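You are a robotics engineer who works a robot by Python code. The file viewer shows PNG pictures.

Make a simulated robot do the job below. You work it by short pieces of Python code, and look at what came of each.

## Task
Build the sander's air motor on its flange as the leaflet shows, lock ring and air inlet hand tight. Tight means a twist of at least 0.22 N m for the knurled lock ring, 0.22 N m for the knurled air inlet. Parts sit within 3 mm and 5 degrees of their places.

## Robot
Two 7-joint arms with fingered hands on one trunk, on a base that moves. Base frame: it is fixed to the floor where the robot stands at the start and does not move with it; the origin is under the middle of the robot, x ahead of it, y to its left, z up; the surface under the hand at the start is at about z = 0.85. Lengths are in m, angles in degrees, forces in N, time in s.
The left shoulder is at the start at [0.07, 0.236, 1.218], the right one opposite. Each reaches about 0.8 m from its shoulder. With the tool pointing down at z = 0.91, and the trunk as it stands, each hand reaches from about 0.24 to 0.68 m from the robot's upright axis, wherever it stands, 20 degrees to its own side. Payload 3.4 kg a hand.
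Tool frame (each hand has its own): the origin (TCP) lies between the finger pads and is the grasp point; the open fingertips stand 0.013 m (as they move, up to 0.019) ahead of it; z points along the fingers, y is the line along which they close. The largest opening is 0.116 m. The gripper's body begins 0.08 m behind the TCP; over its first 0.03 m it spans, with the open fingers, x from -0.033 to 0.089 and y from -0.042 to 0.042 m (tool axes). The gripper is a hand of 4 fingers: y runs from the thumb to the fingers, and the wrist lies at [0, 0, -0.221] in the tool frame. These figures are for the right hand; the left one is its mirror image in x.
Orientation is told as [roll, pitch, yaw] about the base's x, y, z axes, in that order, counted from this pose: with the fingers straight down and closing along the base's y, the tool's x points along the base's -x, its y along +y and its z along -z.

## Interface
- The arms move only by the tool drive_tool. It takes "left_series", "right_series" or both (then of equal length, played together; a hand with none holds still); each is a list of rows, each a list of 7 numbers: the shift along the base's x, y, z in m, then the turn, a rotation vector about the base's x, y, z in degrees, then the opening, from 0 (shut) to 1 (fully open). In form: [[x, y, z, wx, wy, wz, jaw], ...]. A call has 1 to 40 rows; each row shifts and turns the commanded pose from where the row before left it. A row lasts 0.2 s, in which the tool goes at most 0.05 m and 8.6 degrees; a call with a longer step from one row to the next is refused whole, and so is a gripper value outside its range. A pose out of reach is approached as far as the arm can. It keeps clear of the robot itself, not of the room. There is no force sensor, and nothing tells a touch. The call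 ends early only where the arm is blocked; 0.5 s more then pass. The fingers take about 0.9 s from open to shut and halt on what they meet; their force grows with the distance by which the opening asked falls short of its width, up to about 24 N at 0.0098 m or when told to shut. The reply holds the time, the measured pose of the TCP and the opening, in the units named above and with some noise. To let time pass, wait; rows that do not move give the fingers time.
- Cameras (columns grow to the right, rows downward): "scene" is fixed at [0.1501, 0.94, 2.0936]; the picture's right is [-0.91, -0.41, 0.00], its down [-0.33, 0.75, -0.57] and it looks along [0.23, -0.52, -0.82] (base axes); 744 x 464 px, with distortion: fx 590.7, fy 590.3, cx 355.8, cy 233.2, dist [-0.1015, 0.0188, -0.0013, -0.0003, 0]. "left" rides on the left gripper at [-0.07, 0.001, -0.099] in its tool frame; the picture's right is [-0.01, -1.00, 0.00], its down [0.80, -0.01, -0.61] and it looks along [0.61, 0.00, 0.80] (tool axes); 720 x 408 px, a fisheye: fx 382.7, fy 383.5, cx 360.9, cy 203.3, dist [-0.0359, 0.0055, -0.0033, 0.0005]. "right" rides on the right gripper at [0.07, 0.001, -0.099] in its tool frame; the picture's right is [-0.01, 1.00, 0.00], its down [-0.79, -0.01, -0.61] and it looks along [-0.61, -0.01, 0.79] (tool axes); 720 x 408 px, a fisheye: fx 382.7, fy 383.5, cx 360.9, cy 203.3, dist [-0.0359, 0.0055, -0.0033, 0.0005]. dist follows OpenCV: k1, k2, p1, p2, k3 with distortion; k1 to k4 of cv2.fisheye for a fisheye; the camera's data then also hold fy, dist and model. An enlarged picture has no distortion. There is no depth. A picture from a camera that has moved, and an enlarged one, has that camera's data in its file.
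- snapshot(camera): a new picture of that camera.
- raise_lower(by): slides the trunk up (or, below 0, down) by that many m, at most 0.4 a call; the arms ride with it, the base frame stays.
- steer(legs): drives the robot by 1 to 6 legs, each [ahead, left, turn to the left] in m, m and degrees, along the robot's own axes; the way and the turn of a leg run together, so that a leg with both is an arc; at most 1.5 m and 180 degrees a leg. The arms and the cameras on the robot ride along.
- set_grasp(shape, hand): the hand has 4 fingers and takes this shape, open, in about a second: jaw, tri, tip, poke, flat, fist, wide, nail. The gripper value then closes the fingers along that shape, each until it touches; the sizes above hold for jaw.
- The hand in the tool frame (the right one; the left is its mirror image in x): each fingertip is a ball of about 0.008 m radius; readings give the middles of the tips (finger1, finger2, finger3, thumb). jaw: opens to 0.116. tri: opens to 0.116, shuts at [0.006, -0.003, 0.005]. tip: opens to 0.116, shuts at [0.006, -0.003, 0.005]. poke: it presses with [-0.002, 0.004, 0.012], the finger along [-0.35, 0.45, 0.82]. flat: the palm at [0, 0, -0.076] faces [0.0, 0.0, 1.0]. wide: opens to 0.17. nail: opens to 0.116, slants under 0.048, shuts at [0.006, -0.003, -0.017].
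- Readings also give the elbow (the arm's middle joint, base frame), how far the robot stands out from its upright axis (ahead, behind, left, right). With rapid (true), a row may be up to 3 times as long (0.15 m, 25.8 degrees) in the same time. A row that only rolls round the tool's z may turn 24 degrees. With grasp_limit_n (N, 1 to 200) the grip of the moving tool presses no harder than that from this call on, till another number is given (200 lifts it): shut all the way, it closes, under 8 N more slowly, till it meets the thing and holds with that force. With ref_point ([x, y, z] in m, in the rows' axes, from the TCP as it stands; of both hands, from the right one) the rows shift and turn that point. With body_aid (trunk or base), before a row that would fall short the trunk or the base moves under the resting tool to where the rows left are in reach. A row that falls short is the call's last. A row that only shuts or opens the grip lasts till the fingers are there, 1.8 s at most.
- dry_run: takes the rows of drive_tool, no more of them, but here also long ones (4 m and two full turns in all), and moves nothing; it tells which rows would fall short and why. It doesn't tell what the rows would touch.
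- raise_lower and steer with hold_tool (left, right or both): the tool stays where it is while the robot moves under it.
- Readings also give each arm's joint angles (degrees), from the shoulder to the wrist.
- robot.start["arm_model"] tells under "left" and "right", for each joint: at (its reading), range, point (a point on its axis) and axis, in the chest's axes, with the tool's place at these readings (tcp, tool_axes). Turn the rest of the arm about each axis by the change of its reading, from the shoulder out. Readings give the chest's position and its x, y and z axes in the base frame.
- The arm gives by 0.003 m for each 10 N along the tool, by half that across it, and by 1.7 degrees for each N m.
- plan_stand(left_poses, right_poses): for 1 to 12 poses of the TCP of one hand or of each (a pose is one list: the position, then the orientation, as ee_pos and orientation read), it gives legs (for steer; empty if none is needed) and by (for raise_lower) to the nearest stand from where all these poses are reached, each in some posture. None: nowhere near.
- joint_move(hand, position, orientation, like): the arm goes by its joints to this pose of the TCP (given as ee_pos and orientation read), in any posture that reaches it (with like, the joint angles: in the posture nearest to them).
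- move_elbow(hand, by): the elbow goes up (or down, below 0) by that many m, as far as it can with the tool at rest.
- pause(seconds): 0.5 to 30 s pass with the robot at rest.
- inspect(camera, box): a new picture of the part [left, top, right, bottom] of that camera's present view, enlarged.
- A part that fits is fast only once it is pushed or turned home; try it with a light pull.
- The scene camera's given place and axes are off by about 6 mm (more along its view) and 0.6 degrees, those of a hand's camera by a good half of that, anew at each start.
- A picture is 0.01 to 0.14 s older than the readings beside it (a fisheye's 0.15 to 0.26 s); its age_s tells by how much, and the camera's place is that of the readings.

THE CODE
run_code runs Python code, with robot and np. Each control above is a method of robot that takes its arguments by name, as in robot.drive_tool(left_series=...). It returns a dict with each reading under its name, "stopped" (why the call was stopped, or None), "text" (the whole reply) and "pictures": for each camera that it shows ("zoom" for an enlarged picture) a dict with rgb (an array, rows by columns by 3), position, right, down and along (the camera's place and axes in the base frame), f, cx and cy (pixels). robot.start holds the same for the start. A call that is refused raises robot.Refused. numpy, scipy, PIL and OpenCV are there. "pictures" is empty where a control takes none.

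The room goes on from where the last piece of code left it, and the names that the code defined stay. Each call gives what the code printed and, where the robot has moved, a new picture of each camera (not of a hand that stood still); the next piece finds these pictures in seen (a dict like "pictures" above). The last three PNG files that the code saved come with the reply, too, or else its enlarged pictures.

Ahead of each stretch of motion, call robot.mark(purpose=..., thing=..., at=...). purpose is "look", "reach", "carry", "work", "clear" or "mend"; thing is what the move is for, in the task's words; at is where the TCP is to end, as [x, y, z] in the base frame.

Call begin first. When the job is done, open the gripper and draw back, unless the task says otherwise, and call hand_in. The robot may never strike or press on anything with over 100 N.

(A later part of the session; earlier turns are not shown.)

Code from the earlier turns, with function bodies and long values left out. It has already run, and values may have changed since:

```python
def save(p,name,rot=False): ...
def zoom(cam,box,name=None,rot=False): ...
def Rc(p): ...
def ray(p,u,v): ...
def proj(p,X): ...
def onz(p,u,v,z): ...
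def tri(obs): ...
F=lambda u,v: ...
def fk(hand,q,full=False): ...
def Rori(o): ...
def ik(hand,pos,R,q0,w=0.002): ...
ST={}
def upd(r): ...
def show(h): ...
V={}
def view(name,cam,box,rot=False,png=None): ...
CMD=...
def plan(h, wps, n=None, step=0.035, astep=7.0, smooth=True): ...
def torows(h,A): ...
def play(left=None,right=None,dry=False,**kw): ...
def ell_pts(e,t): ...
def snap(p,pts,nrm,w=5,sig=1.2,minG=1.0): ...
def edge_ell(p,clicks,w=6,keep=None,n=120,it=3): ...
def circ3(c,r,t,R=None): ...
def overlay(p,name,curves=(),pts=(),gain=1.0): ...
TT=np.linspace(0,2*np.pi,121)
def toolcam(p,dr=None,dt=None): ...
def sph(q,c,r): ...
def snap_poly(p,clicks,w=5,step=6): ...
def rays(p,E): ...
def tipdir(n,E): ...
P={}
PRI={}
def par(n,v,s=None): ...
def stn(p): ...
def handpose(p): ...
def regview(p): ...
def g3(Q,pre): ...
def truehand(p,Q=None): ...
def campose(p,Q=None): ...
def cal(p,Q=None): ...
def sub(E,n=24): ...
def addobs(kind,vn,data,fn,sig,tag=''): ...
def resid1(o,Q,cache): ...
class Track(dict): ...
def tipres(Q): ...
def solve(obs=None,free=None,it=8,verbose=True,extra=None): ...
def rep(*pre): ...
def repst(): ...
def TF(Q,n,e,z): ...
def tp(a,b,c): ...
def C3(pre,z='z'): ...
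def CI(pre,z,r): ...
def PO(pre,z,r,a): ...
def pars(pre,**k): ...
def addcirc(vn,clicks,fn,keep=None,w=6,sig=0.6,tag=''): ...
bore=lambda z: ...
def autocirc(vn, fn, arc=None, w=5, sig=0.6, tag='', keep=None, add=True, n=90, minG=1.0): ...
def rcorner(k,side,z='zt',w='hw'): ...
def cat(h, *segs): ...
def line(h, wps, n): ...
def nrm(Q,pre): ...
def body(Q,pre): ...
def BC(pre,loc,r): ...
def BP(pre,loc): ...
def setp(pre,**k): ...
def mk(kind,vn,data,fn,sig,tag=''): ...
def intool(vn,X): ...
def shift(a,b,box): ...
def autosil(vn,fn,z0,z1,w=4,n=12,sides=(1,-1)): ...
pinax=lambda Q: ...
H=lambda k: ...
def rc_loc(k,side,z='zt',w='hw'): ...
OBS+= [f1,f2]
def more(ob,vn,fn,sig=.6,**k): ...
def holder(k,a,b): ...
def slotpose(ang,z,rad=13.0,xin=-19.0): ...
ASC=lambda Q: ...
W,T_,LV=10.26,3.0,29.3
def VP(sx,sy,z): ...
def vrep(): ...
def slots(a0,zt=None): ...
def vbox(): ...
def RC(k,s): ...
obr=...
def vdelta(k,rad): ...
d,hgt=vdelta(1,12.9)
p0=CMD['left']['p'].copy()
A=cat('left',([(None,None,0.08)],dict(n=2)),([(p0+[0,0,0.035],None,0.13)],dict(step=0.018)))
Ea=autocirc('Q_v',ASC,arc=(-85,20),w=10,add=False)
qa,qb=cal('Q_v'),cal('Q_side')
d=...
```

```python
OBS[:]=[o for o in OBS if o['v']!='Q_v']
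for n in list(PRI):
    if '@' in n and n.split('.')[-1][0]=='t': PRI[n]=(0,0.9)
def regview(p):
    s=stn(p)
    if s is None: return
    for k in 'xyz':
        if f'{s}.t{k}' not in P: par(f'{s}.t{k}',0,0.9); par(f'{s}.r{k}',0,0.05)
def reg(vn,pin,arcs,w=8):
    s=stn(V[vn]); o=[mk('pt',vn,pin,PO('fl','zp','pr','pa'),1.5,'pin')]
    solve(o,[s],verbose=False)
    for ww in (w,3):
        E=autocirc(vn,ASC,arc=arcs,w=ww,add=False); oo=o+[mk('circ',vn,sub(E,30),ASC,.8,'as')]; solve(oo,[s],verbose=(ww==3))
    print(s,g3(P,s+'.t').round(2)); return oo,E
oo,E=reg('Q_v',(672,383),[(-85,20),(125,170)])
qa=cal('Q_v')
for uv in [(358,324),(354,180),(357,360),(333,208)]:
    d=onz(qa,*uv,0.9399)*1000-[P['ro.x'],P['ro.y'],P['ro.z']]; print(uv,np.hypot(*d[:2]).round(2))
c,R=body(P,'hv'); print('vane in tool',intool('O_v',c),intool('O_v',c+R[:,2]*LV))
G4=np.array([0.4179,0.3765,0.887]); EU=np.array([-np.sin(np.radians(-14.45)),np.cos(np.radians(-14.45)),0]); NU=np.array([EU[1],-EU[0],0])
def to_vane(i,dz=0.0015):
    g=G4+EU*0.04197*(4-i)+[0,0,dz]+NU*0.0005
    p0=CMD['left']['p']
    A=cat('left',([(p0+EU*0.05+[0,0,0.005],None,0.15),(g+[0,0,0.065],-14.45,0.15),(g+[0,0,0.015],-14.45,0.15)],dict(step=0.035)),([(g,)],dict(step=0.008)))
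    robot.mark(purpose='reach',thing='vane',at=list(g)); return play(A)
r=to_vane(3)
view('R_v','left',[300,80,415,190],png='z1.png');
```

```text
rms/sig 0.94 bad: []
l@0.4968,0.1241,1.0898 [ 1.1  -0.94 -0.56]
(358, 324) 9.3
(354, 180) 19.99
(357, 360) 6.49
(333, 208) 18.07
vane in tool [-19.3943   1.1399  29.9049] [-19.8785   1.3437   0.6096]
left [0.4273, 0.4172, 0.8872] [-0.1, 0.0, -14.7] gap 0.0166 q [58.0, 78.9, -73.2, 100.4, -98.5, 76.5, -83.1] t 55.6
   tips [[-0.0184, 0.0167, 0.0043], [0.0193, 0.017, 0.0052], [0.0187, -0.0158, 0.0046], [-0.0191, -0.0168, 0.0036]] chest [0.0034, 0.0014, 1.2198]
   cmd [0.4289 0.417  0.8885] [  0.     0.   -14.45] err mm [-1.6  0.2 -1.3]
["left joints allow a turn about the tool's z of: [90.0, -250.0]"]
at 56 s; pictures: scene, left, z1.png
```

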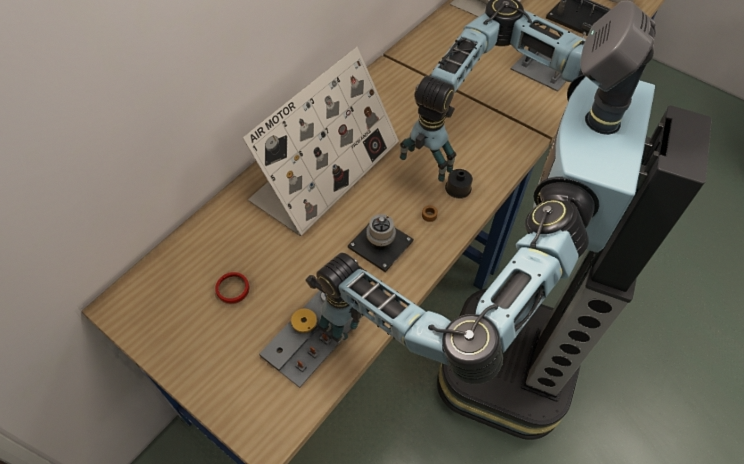

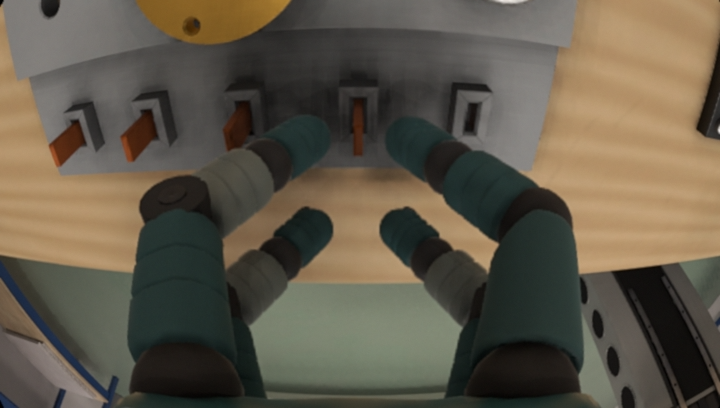

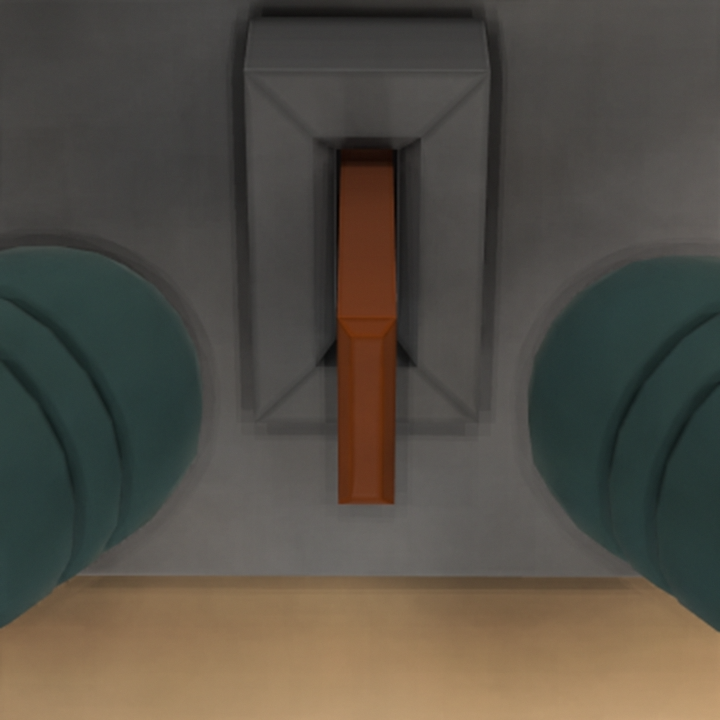

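```python
AX=np.array([P['ro.x'],P['ro.y']])
def carry_vane(ang,yaw,rad,off,zh=978,n=None):
    robot.mark(purpose='reach',thing='vane',at=list(CMD['left']['p']))
    play(plan('left',[(None,None,0)]),grasp_limit_n=5)
    p0=CMD['left']['p'].copy(); y0=CMD['left']['o'][2]
    a=np.radians(ang); y=np.radians(yaw)
    T=np.r_[AX+rad*np.array([np.cos(a),np.sin(a)])-19.3*np.array([np.cos(y),np.sin(y)]),zh]/1000-off
    up=np.array([0,0,0.026])
    A=cat('left',([(p0+[0,0,0.016],)],dict(step=0.008)),([(p0+[0,0,0.075],y0+(yaw-y0)*0.08),(T+up+EU*0.05,y0+(yaw-y0)*0.9),(T+up,yaw),(T,yaw)],dict(step=0.028,astep=8)))
    robot.mark(purpose='carry',thing='vane',at=list(T)); return play(A)
r=carry_vane(-103.5,-103.5,12.6,np.array([0.9,-0.3,-0.4])/1000)
view('S_v','left',[300,55,415,175],png='z1.png'); view('S_side','right',[335,325,420,400],png='z2.png'); view('S_S','scene',[345,195,415,240],png='z3.png')
```

```text
left [0.4274, 0.4173, 0.887] [-0.1, 0.0, -14.7] gap 0.0001 q [58.0, 79.0, -73.2, 100.4, -98.5, 76.4, -83.1] t 56.8
   tips [[-0.0188, 0.0054, 0.0048], [0.0194, 0.0071, 0.0038], [0.0196, -0.0048, 0.0033], [-0.0194, -0.0086, 0.0046]] chest [0.0035, 0.0015, 1.2198]
   cmd [0.4289 0.417  0.8885] [  0.     0.   -14.45] err mm [-1.5  0.3 -1.5]
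["left joints allow a turn about the tool's z of: [90.0, -250.0]"]
left [0.445, 0.164, 0.9784] [-0.1, -0.2, -103.3] gap 0.0 q [72.7, 46.3, -73.3, 109.9, -99.8, 97.6, -132.1] t 61.1
   tips [[-0.0188, 0.0054, 0.0048], [0.0194, 0.0071, 0.0038], [0.0196, -0.0048, 0.0033], [-0.0194, -0.0083, 0.0039]] chest [0.0029, -0.0003, 1.219]
   cmd [0.445  0.1642 0.9784] [   0.     0.  -103.5] err mm [ 0.  -0.2  0. ]
["left joints allow a turn about the tool's z of: [40.0, -310.0]"]
at 61 s; pictures: scene, left, z1.png, z2.png, z3.png
```

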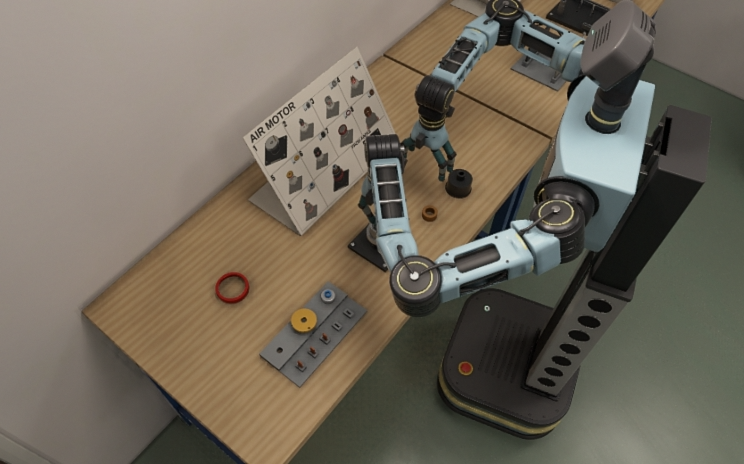

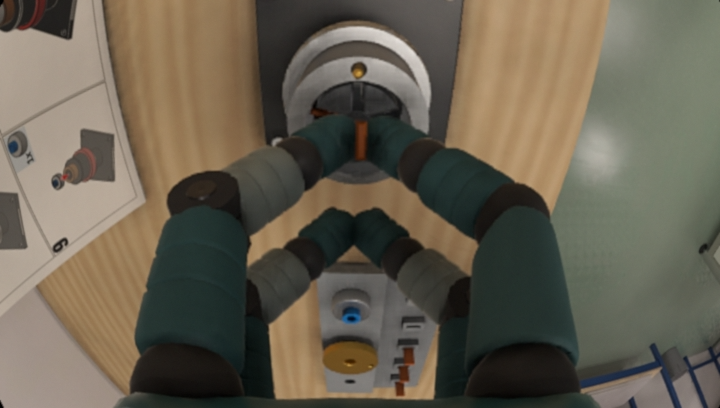

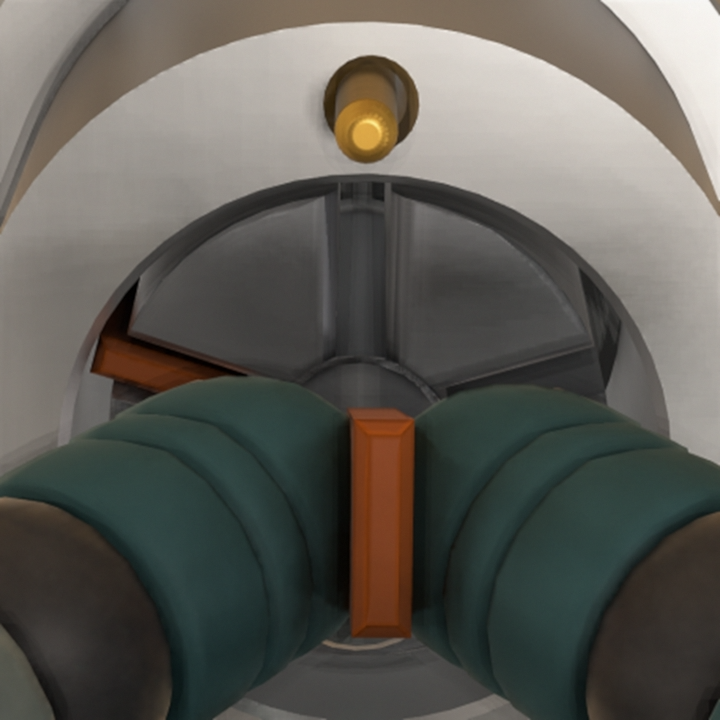

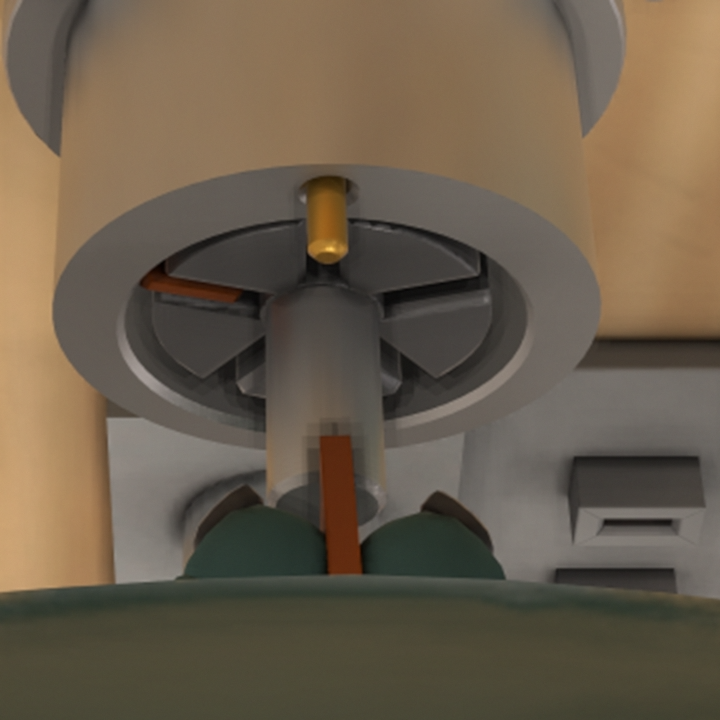

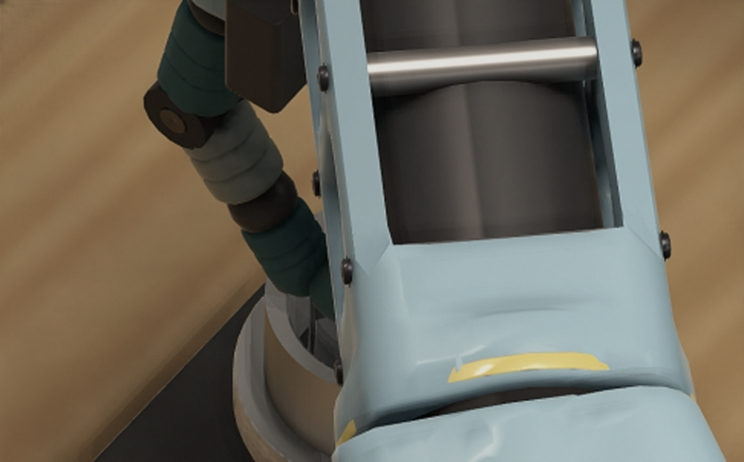

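```python
oo,E=reg('S_v',(366,131),[(-155,-50)])
setp('hv',x=443,y=153,z=958,nx=-5,ny=-22,a=-103.5)
ob=[mk('pt','S_v',uv,VP(*k),1.5,str(k)) for uv,k in [((349,409),(1,1,0)),((398,409),(1,-1,0)),((351,420),(1,1,LV)),((414,420),(1,-1,LV)),((352,636),(-1,1,LV)),((411,637),(-1,-1,LV))]]
ob+=[mk('pt','S_side',uv,VP(*k),2,str(k)) for uv,k in [((320,436),(1,1,0)),((351,436),(1,-1,0))]]
solve(ob,['hv.']); rep('hv'); vdelta(0,12.6)
c,R=body(P,'hv'); print('tool: bottom',intool('S_v',c),'top',intool('S_v',c+R[:,2]*LV))
a=np.radians(-103.5); u=np.array([np.cos(a),np.sin(a),0])
for s in (1,-1):
    X=c+R[:,0]*s*W/2-[P['ro.x'],P['ro.y'],P['ro.z']]; print('corner',s,'r',X@u,'z',X[2])
print(ST['left_fingertips'])
cv=vbox()+[circ3((np.array([P['ro.x'],P['ro.y'],P['ro.z']+z]))/1000,rr/1000,TT) for z,rr in((19.3,4.9),(18.4,5.9))]
overlay(cal('S_v'),'z1.png',cv,gain=1.4); overlay(cal('S_side'),'z2.png',cv,gain=1.5)
view('S_side2','right',[358,365,392,392],png='z3.png')
```

```text
rms/sig 0.51 bad: ['S_v:pin:2.7']
l@0.4298,0.0969,1.0778 [ 0.96 -0.81  0.75]
rms/sig 1.33 bad: ['S_v:(-1, -1, 29.3):2.8', 'S_side:(1, 1, 0):3.0']
hv.x=442.04(0.08)  hv.y=151.55(0.12)  hv.z=960.92(0.18)  hv.nx=-6.48(0.17)  hv.ny=-22.62(0.15)  hv.a=-103.47(0.40)
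slot 0 ang -103.8 radial 6.22 tang -0.79 height 20.54 yaw err 0.3 tilt [22.7 -0.6]
tool: bottom [-13.5782  -0.6225  18.7044] top [-25.1553  -1.0556  -8.208 ]
corner 1 r 10.930068591666672 z 18.503633891020513
corner -1 r 1.5097796628400195 z 22.56839898983219
[[-0.0188, 0.0054, 0.0048], [0.0194, 0.0071, 0.0038], [0.0196, -0.0048, 0.0033], [-0.0194, -0.0083, 0.0039]]
at 61 s; pictures: z1.png, z2.png, z3.png
```

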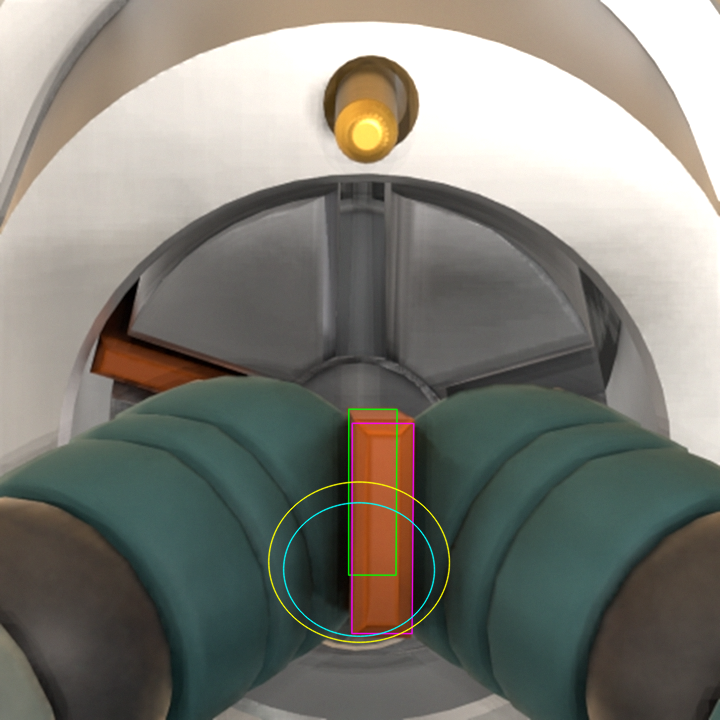

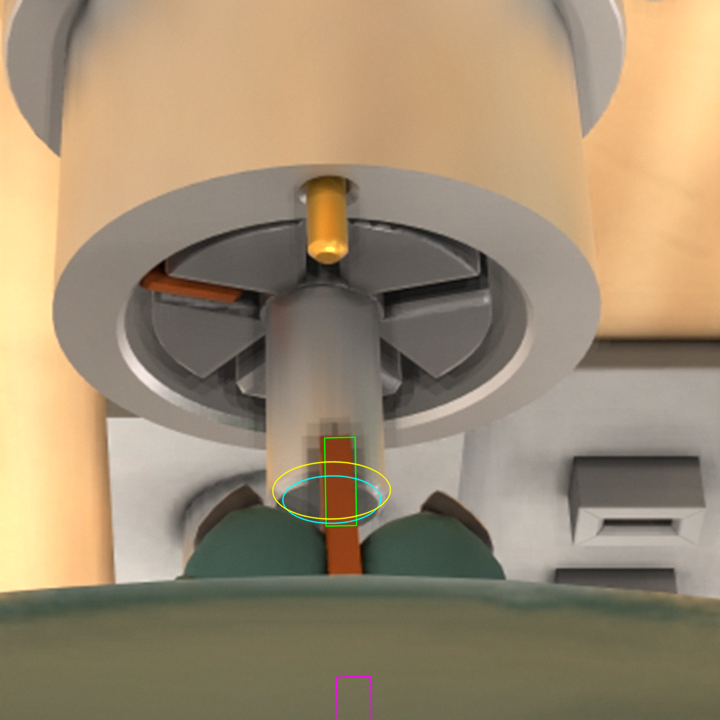

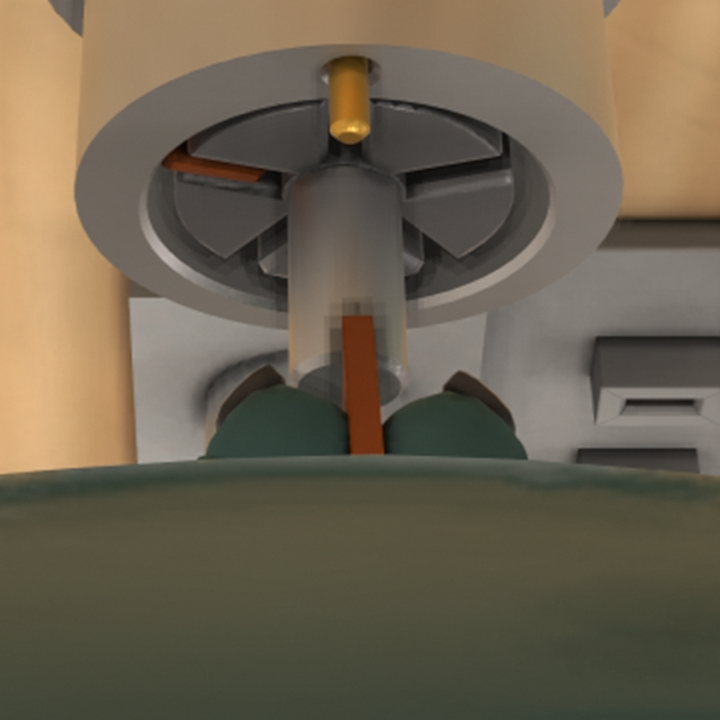

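```python
a=np.radians(-103.6); u=np.array([np.cos(a),np.sin(a),0])/1000; v=np.array([-u[1],u[0],0]); zz=np.array([0,0,0.001])
p0=CMD['left']['p'].copy()
pts=[p0+zz*2+u*1.5,p0+zz*2+u*6+v*0.7,p0-zz*3+u*6.3+v*0.7,p0-zz*9.5+u*6.3+v*0.7,p0-zz*10+u*5.5+v*0.7,p0-zz*10+u*3+v*0.7,p0-zz*10+u*1+v*0.7,p0-zz*10-u*0.5+v*0.7]
A=np.array([np.r_[p,CMD['left']['o'],0] for p in pts])
robot.mark(purpose='mend',thing='vane',at=list(pts[-1]))
r=play(A)
view('T_v','left',[300,55,415,175],png='z1.png'); view('T_side','right',[335,325,420,400],png='z2.png');
```

```text
left [0.4452, 0.1653, 0.9678] [-0.2, -0.1, -103.2] gap 0.0 q [71.7, 46.3, -74.0, 109.4, -101.0, 96.5, -132.5] t 63.2
   tips [[-0.0188, 0.0054, 0.0048], [0.0194, 0.0071, 0.0038], [0.0196, -0.0048, 0.0033], [-0.0194, -0.0083, 0.0039]] chest [0.0033, -0.0, 1.219]
   cmd [0.4457 0.1645 0.9684] [   0.     0.  -103.5] err mm [-0.5  0.8 -0.6]
["left joints allow a turn about the tool's z of: [40.0, -310.0]"]
at 63 s; pictures: scene, left, z1.png, z2.png
```

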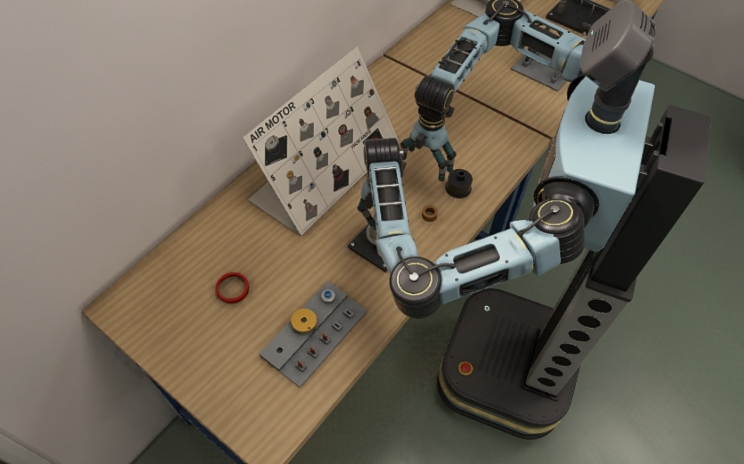

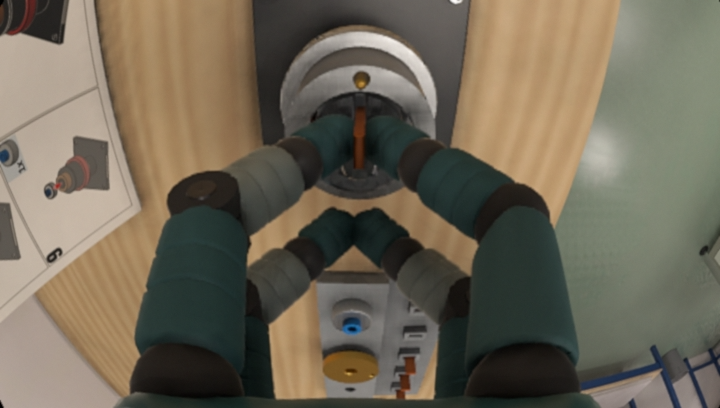

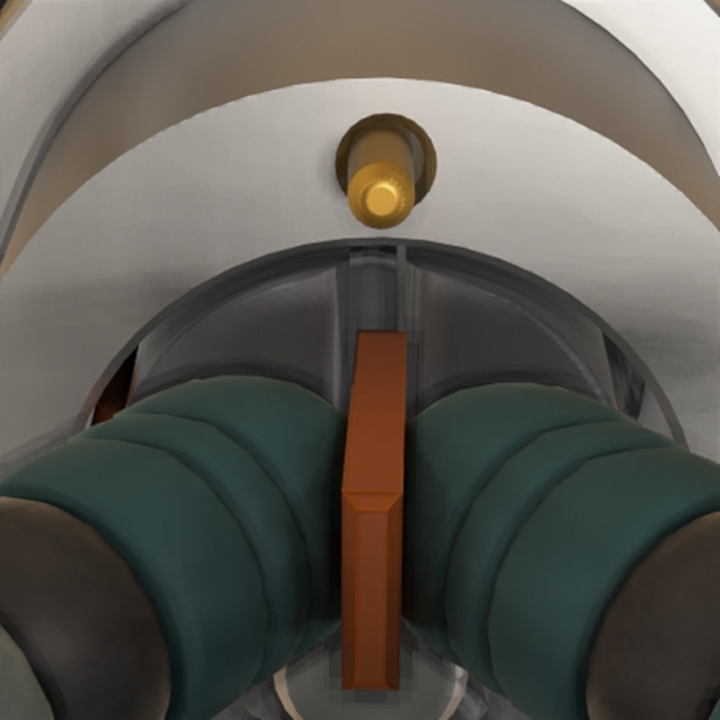

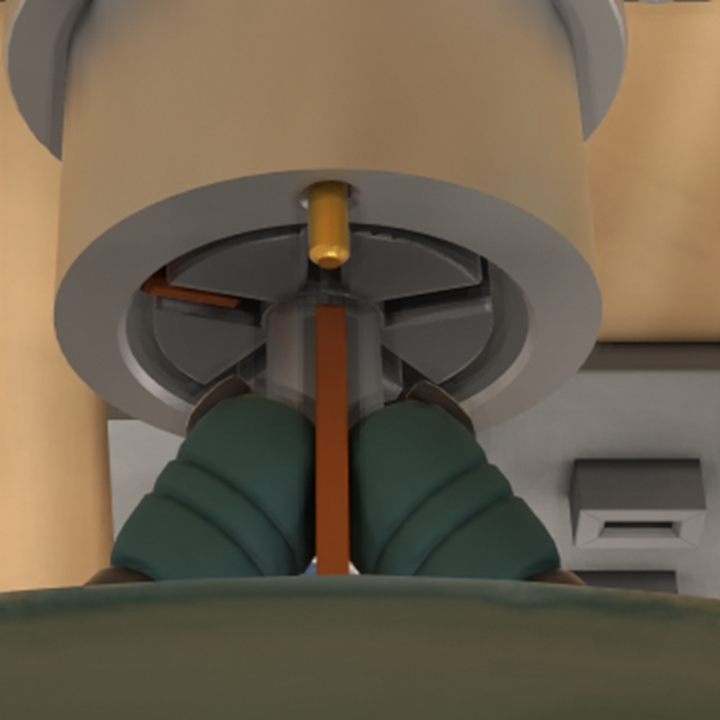

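```python
oo,E=reg('T_v',(380,197),[(-155,-50)])
oo,E=reg('T_side',(329,260),[(-200,-10)])
setp('hv',x=442,y=147,z=950,nx=0,ny=0,a=-103.5)
ob=[mk('pt','T_v',uv,VP(*k),1.5,str(k)) for uv,k in [((358,332),(1,1,0)),((405,332),(1,-1,0)),((342,491),(1,1,LV)),((403,492),(1,-1,LV)),((343,689),(-1,1,LV)),((400,689),(-1,-1,LV))]]
ob+=[mk('pt','T_side',uv,VP(*k),2,str(k)) for uv,k in [((316,305),(1,1,0)),((346,306),(1,-1,0))]]
solve(ob,['hv.']); rep('hv'); d,hgt=vdelta(0,12.5)
c,R=body(P,'hv'); print('tool: bottom',intool('T_v',c),'top',intool('T_v',c+R[:,2]*LV))
def slots2():
    cv=[]; c=np.array([P['ro.x'],P['ro.y'],P['ro.z']])
    for k in range(5):
        a=np.radians(P['ro.a']+72*k); u=np.array([np.cos(a),np.sin(a),0]); v=np.array([-u[1],u[0],0])
        for s in (1,-1): cv.append(np.array([c+u*6.5+v*s*2.75,c+u*17.55+v*s*2.75])/1000)
    return cv
cv=vbox()+slots2()+[circ3((np.array([P['ro.x'],P['ro.y'],P['ro.z']+z]))/1000,rr/1000,TT) for z,rr in((18.6,5.9),)]
overlay(cal('T_v'),'z1.png',cv,gain=1.5); overlay(cal('T_side'),'z2.png',cv,gain=1.5)
```

```text
rms/sig 0.49 bad: []
l@0.4308,0.0973,1.0668 [ 1.01 -1.63  0.98]
rms/sig 0.38 bad: []
r@0.3843,-0.1005,1.0848 [-0.66 -0.68  0.27]
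rms/sig 1.11 bad: ['T_v:(-1, 1, 29.3):2.9', 'T_v:(-1, -1, 29.3):2.4']
hv.x=441.29(0.07)  hv.y=146.85(0.12)  hv.z=948.31(0.20)  hv.nx=-0.48(0.16)  hv.ny=-7.55(0.16)  hv.a=-102.84(0.41)
slot 0 ang -103.8 radial 10.97 tang -0.39 height 7.93 yaw err 0.9 tilt [7.4 1.3]
tool: bottom [-18.035   -1.1619  20.4848] top [-21.8348  -0.5909  -8.5621]
at 63 s; pictures: z1.png, z2.png
```

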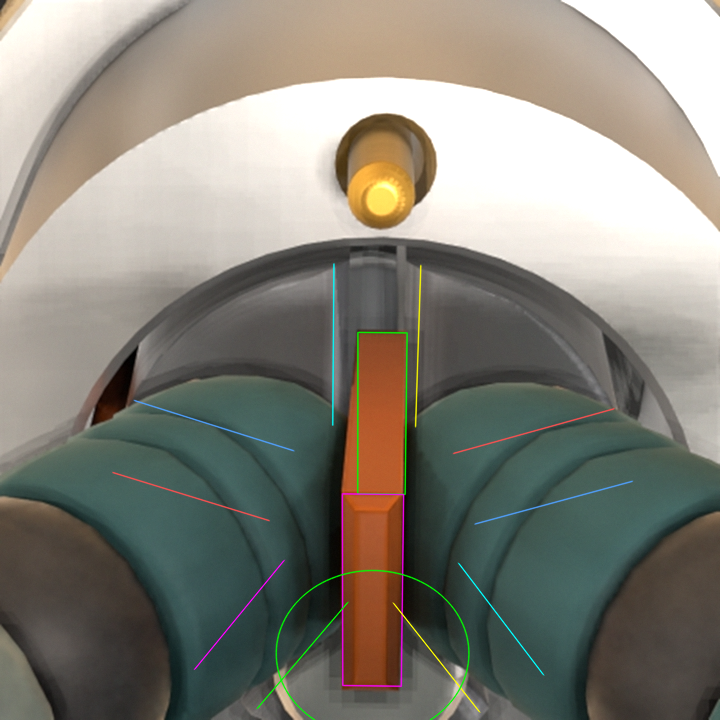

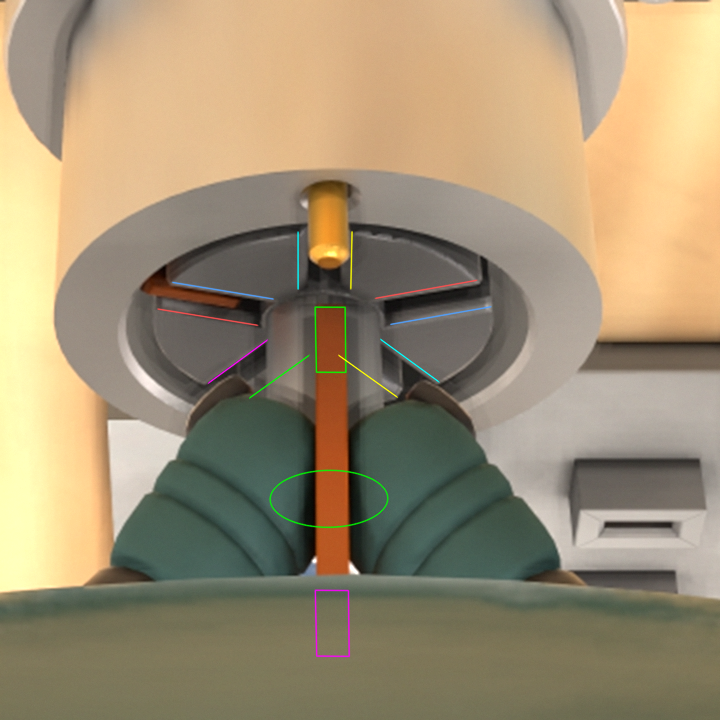

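```python
p0=CMD['left']['p'].copy()
pts=[p0-u*1.3+v*0.3,p0-u*2.4+v*0.3,p0-u*2.4+v*0.3,p0-u*0.6+v*0.35-zz*1.5,p0-u*0.5+v*0.35-zz*4.5]
A=np.array([np.r_[p,CMD['left']['o'],0] for p in pts])
robot.mark(purpose='mend',thing='vane',at=list(pts[-1]))
r=play(A)
view('U_v','left',[300,60,415,180],png='z1.png'); view('U_side','right',[335,325,420,400],png='z2.png');
```

```text
left [0.4454, 0.1649, 0.9633] [-0.2, -0.1, -103.2] gap 0.0 q [71.3, 46.2, -74.3, 109.1, -101.4, 96.0, -132.7] t 64.6
   tips [[-0.0188, 0.0054, 0.0048], [0.0194, 0.0071, 0.0038], [0.0196, -0.0048, 0.0033], [-0.0194, -0.0083, 0.0039]] chest [0.0033, -0.0, 1.219]
   cmd [0.4462 0.1649 0.9639] [   0.     0.  -103.5] err mm [-0.8 -0.  -0.6]
["left joints allow a turn about the tool's z of: [40.0, -310.0]"]
at 65 s; pictures: scene, left, z1.png, z2.png
```

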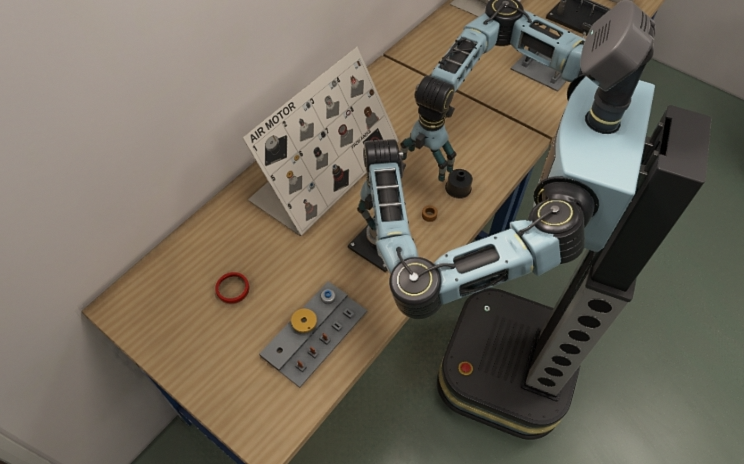

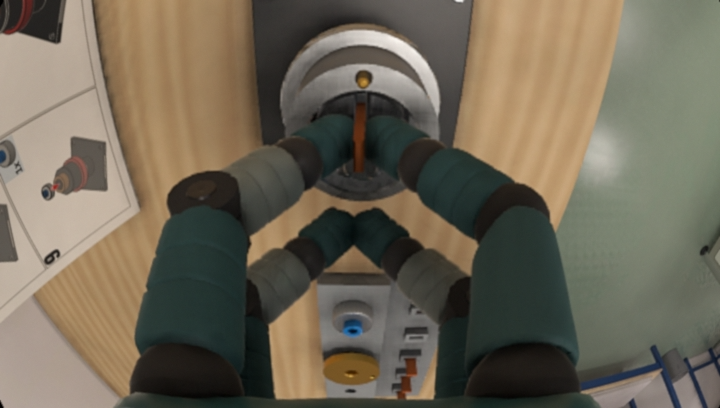

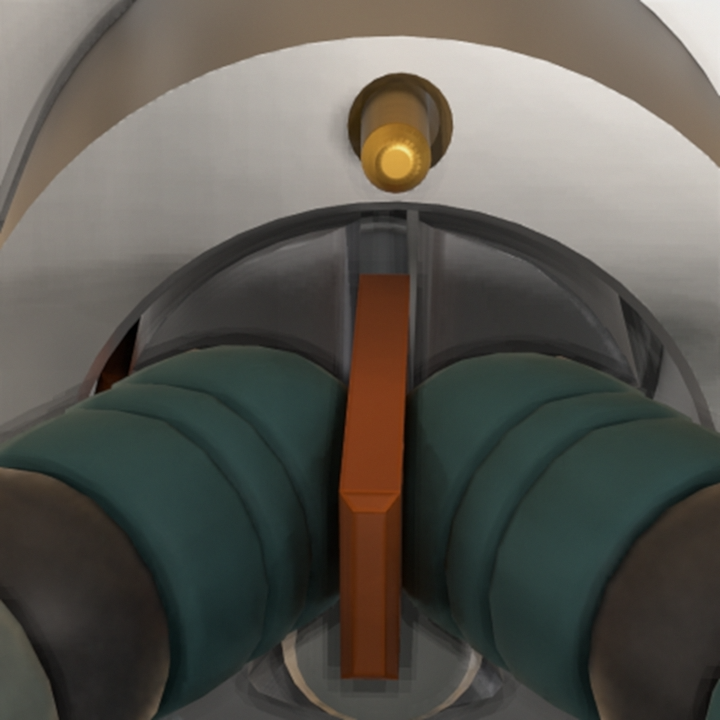

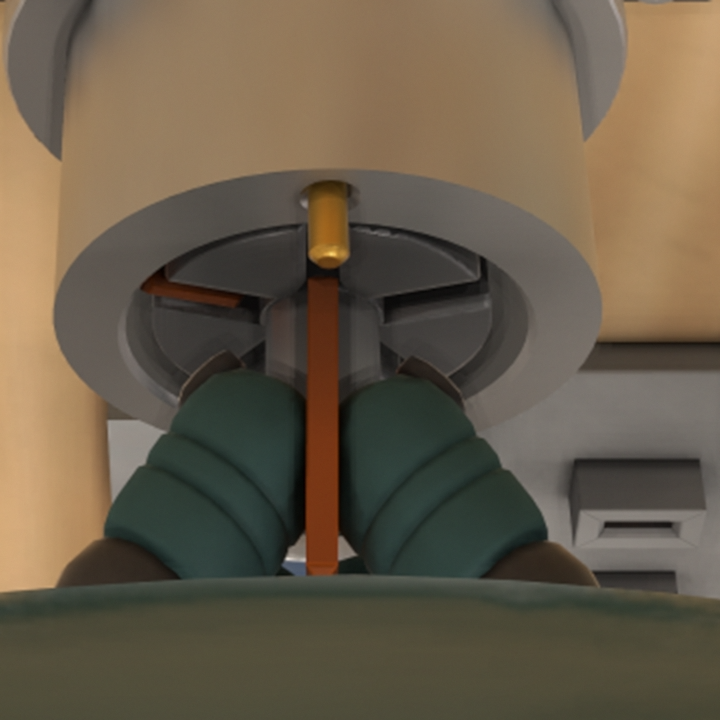

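```python
oo,E=reg('U_v',(396,160),[(-155,-50)])
oo,E=reg('U_side',(329,260),[(-200,-10)])
setp('hv',x=442,y=147,z=945,nx=0,ny=0,a=-103.5)
ob=[mk('pt','U_v',uv,VP(*k),1.5,str(k)) for uv,k in [((360,275),(1,1,0)),((409,275),(1,-1,0)),((339,491),(1,1,LV)),((401,492),(1,-1,LV)),((341,678),(-1,1,LV)),((398,678),(-1,-1,LV))]]
ob+=[mk('pt','U_side',uv,VP(*k),2,str(k)) for uv,k in [((308,278),(1,1,0)),((338,278),(1,-1,0)),((306,567),(1,1,LV)),((338,567),(1,-1,LV))]]
solve(ob,['hv.']); rep('hv'); d,hgt=vdelta(0,12.5)
c,R=body(P,'hv'); print('tool: bottom',intool('U_v',c),'top',intool('U_v',c+R[:,2]*LV))
cv=vbox()+slots2()+[circ3((np.array([P['ro.x'],P['ro.y'],P['ro.z']+z]))/1000,rr/1000,TT) for z,rr in((18.6,5.9),)]
overlay(cal('U_v'),'z1.png',cv,gain=1.5); overlay(cal('U_side'),'z2.png',cv,gain=1.5)
```

```text
rms/sig 0.43 bad: []
l@0.4325,0.0968,1.0617 [0.32 0.18 2.54]
rms/sig 0.39 bad: []
r@0.3843,-0.1005,1.0849 [-0.64 -0.63  0.15]
rms/sig 1.13 bad: ['U_v:(-1, 1, 29.3):2.8']
hv.x=441.91(0.07)  hv.y=146.53(0.09)  hv.z=944.63(0.15)  hv.nx=1.27(0.15)  hv.ny=-1.96(0.17)  hv.a=-102.96(0.40)
slot 0 ang -103.8 radial 11.13 tang 0.28 height 4.24 yaw err 0.8 tilt [1.6 1.7]
tool: bottom [-19.7503  -1.2676  20.654 ] top [-20.564   -0.467   -8.6237]
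at 65 s; pictures: z1.png, z2.png
```

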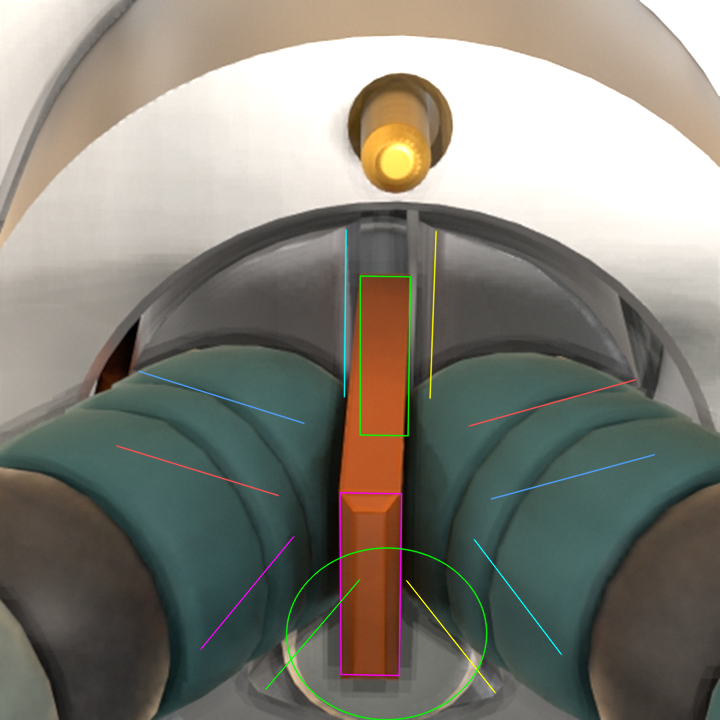

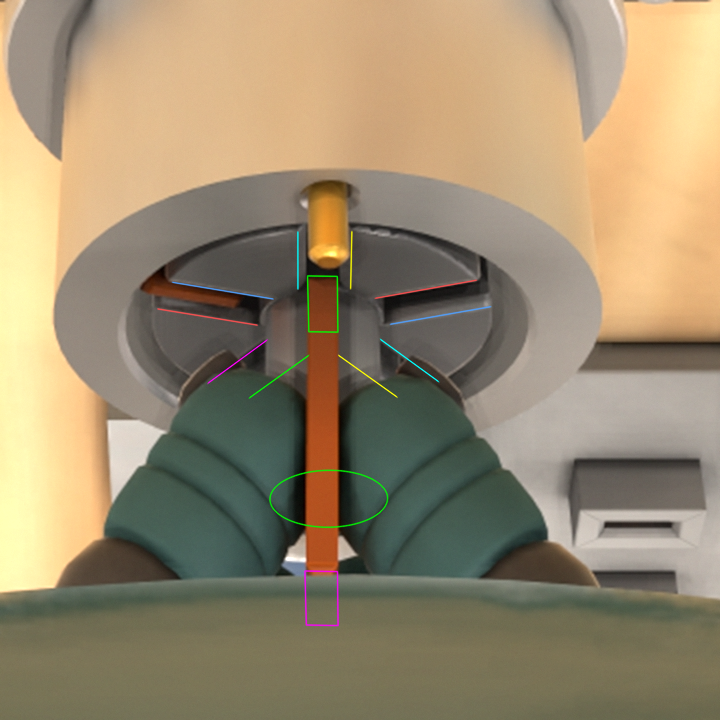

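```python
p0=CMD['left']['p'].copy()
pts=[p0+u*1.3,p0+u*1.3-zz*1,p0+u*1.3-zz*4,p0+u*1.3-zz*7,p0+u*1.3-zz*9.5,p0+u*1.3-zz*10.7]
A=np.array([np.r_[p,CMD['left']['o'],0] for p in pts])
robot.mark(purpose='carry',thing='vane',at=list(pts[-1]))
r=play(A)
view('V_v','left',[300,60,415,180],png='z1.png'); view('V_side','right',[335,325,420,400],png='z2.png'); print(shift('U_v','V_v',(325,470,415,690)))
```

```text
left [0.445, 0.1641, 0.9537] [-0.1, -0.1, -103.2] gap 0.0 q [70.4, 46.2, -74.9, 109.0, -102.4, 94.9, -132.8] t 66.0
   tips [[-0.0188, 0.0054, 0.0048], [0.0194, 0.0071, 0.0038], [0.0196, -0.0048, 0.0033], [-0.0194, -0.0083, 0.0039]] chest [0.0033, -0.0, 1.219]
   cmd [0.4459 0.1637 0.9532] [   0.     0.  -103.5] err mm [-0.9  0.4  0.5]
["left joints allow a turn about the tool's z of: [40.0, -310.0]"]
(array([-2.01, -0.33], dtype=float32), 0.928)
at 66 s; pictures: scene, left, z1.png, z2.png
```

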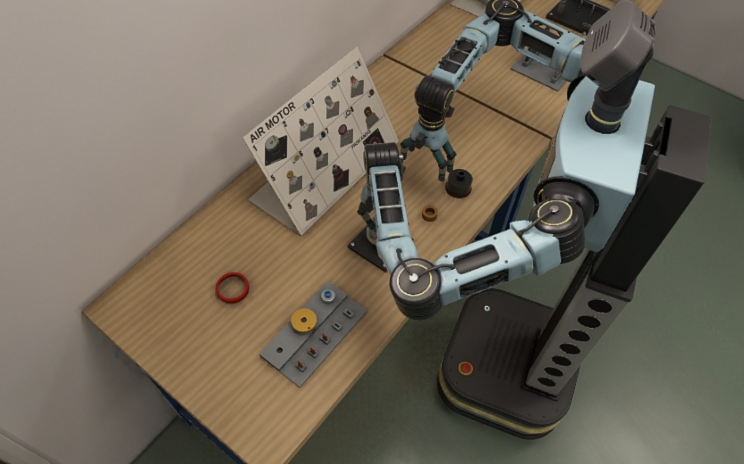

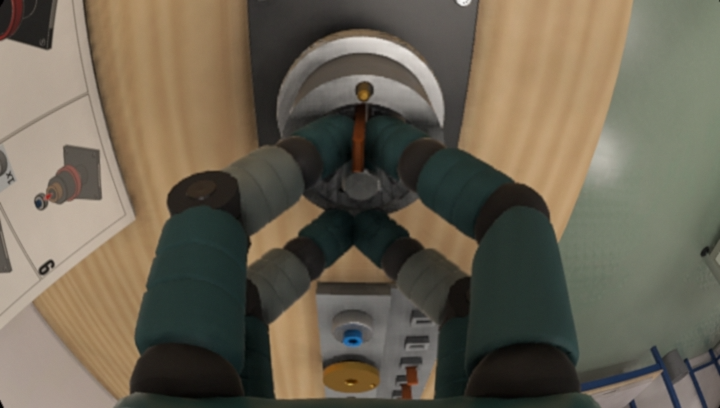

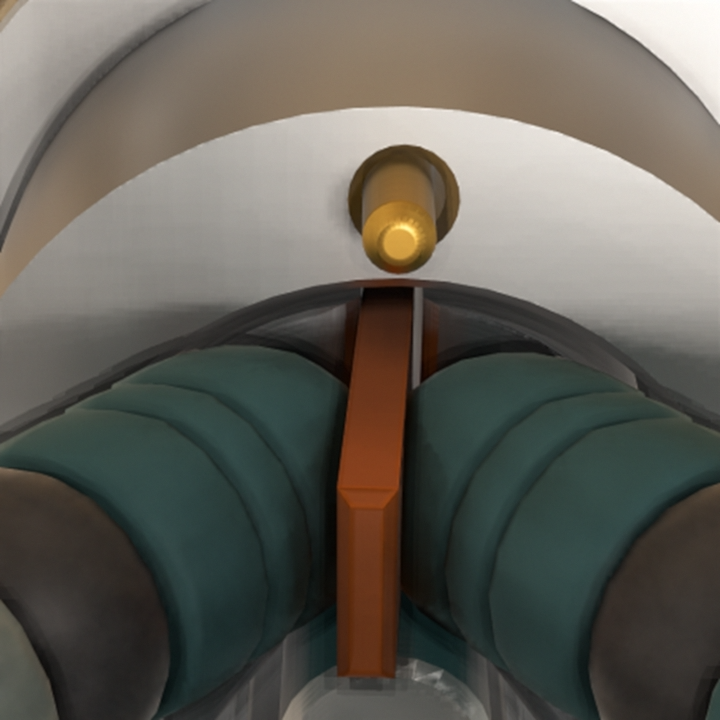

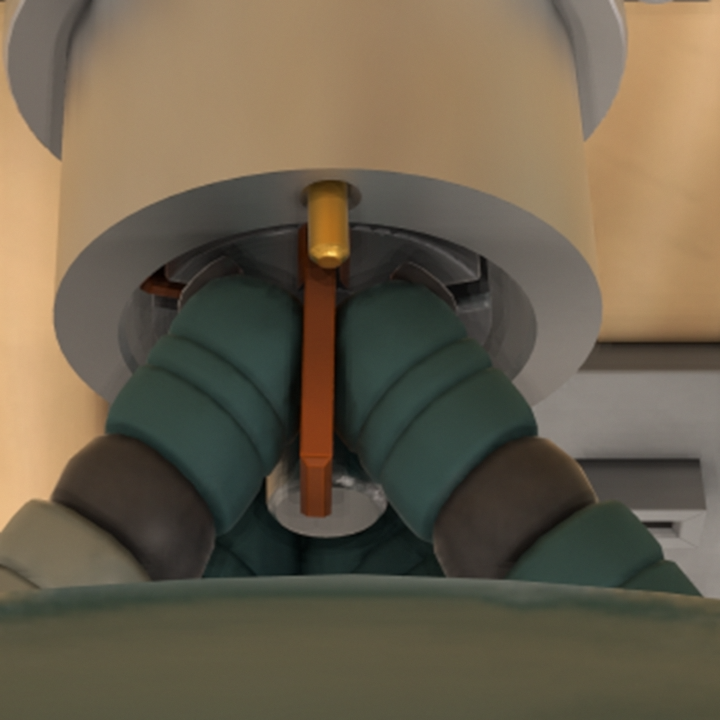

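```python
def release_vane(j=0.07):
    p0=CMD['left']['p'].copy()
    robot.mark(purpose='clear',thing='vane',at=list(p0+[0,0,0.037]))
    A=cat('left',([(None,None,j)],dict(n=3)),([(p0+[0,0,0.037],None,0.13)],dict(step=0.018)))
    return play(A)
r=release_vane()
view('W_v','left',[300,45,415,165],png='z1.png'); view('W_side','right',[335,325,420,400],png='z2.png');
```

```text
left [0.446, 0.1644, 0.9899] [-0.1, -0.1, -103.2] gap 0.0148 q [73.7, 46.0, -72.4, 109.6, -98.8, 98.9, -132.0] t 68.4
   tips [[-0.0184, 0.016, 0.0052], [0.019, 0.0159, 0.0038], [0.0195, -0.0152, 0.0038], [-0.0189, -0.0141, 0.0046]] chest [0.0034, 0.0002, 1.219]
   cmd [0.4459 0.1637 0.9902] [   0.     0.  -103.5] err mm [ 0.1  0.7 -0.3]
["left joints allow a turn about the tool's z of: [40.0, -310.0]"]
at 68 s; pictures: scene, left, z1.png, z2.png
```

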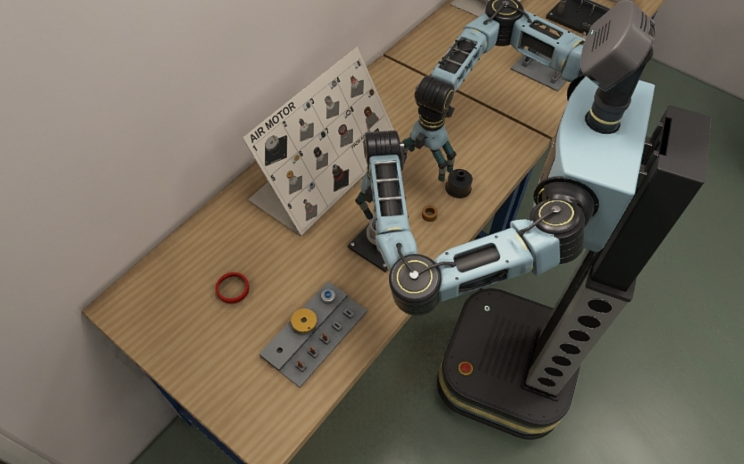

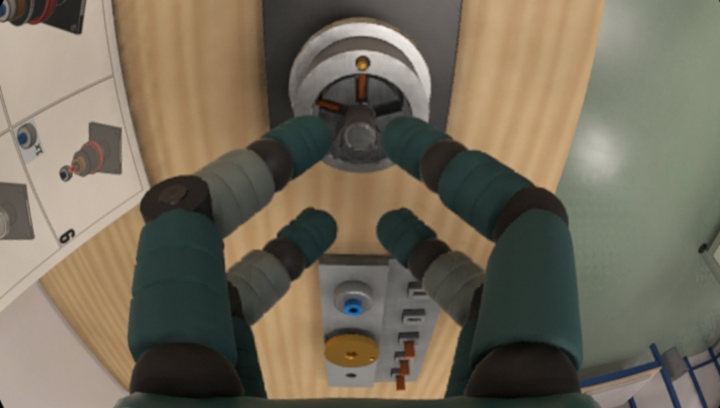

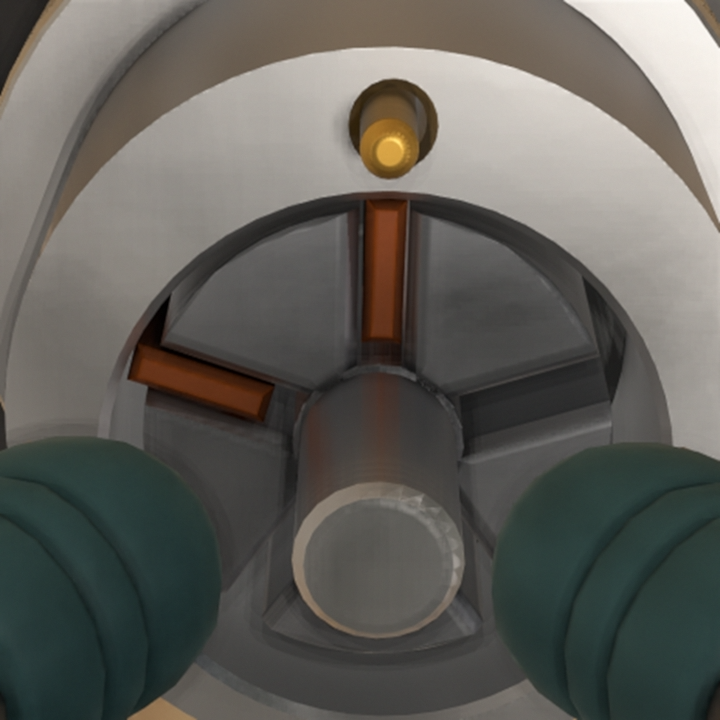

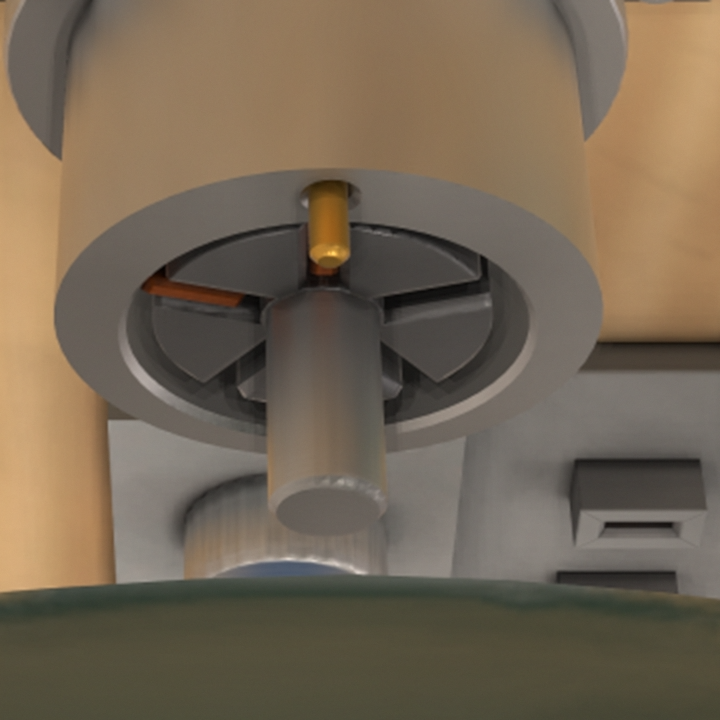

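```python
oo,E=reg('W_v',(389,151),[(-165,-40)])
def to_vane(i,dz=0.0015):
    g=G4+EU*0.04197*(4-i)+[0,0,dz]+NU*0.0005
    p0=CMD['left']['p']; y0=CMD['left']['o'][2]
    A=cat('left',([(p0+EU*0.05+[0,0,0.005],y0+(-14.45-y0)*0.15,0.15),(g+[0,0,0.065],-14.45,0.15),(g+[0,0,0.022],-14.45,0.15)],dict(step=0.035,astep=8)),([(g,)],dict(step=0.011)))
    robot.mark(purpose='reach',thing='vane',at=list(g)); return play(A)
r=to_vane(2)
view('X_v','left',[300,80,415,190],png='z1.png');
```

```text
rms/sig 0.34 bad: []
l@0.4325,0.0963,1.0889 [ 0.03 -0.5  -1.29]
left [0.4386, 0.4598, 0.8879] [0.0, -0.2, -14.6] gap 0.0165 q [56.1, 78.6, -70.1, 92.4, -97.1, 76.6, -91.2] t 72.2
   tips [[-0.0184, 0.016, 0.0052], [0.0188, 0.0173, 0.0033], [0.0191, -0.0166, 0.003], [-0.0194, -0.0169, 0.0049]] chest [0.0025, 0.0009, 1.2205]
   cmd [0.4393 0.4577 0.8885] [  0.     0.   -14.45] err mm [-0.7  2.1 -0.6]
["left joints allow a turn about the tool's z of: [80.0, -260.0]"]
at 72 s; pictures: scene, left, z1.png
```

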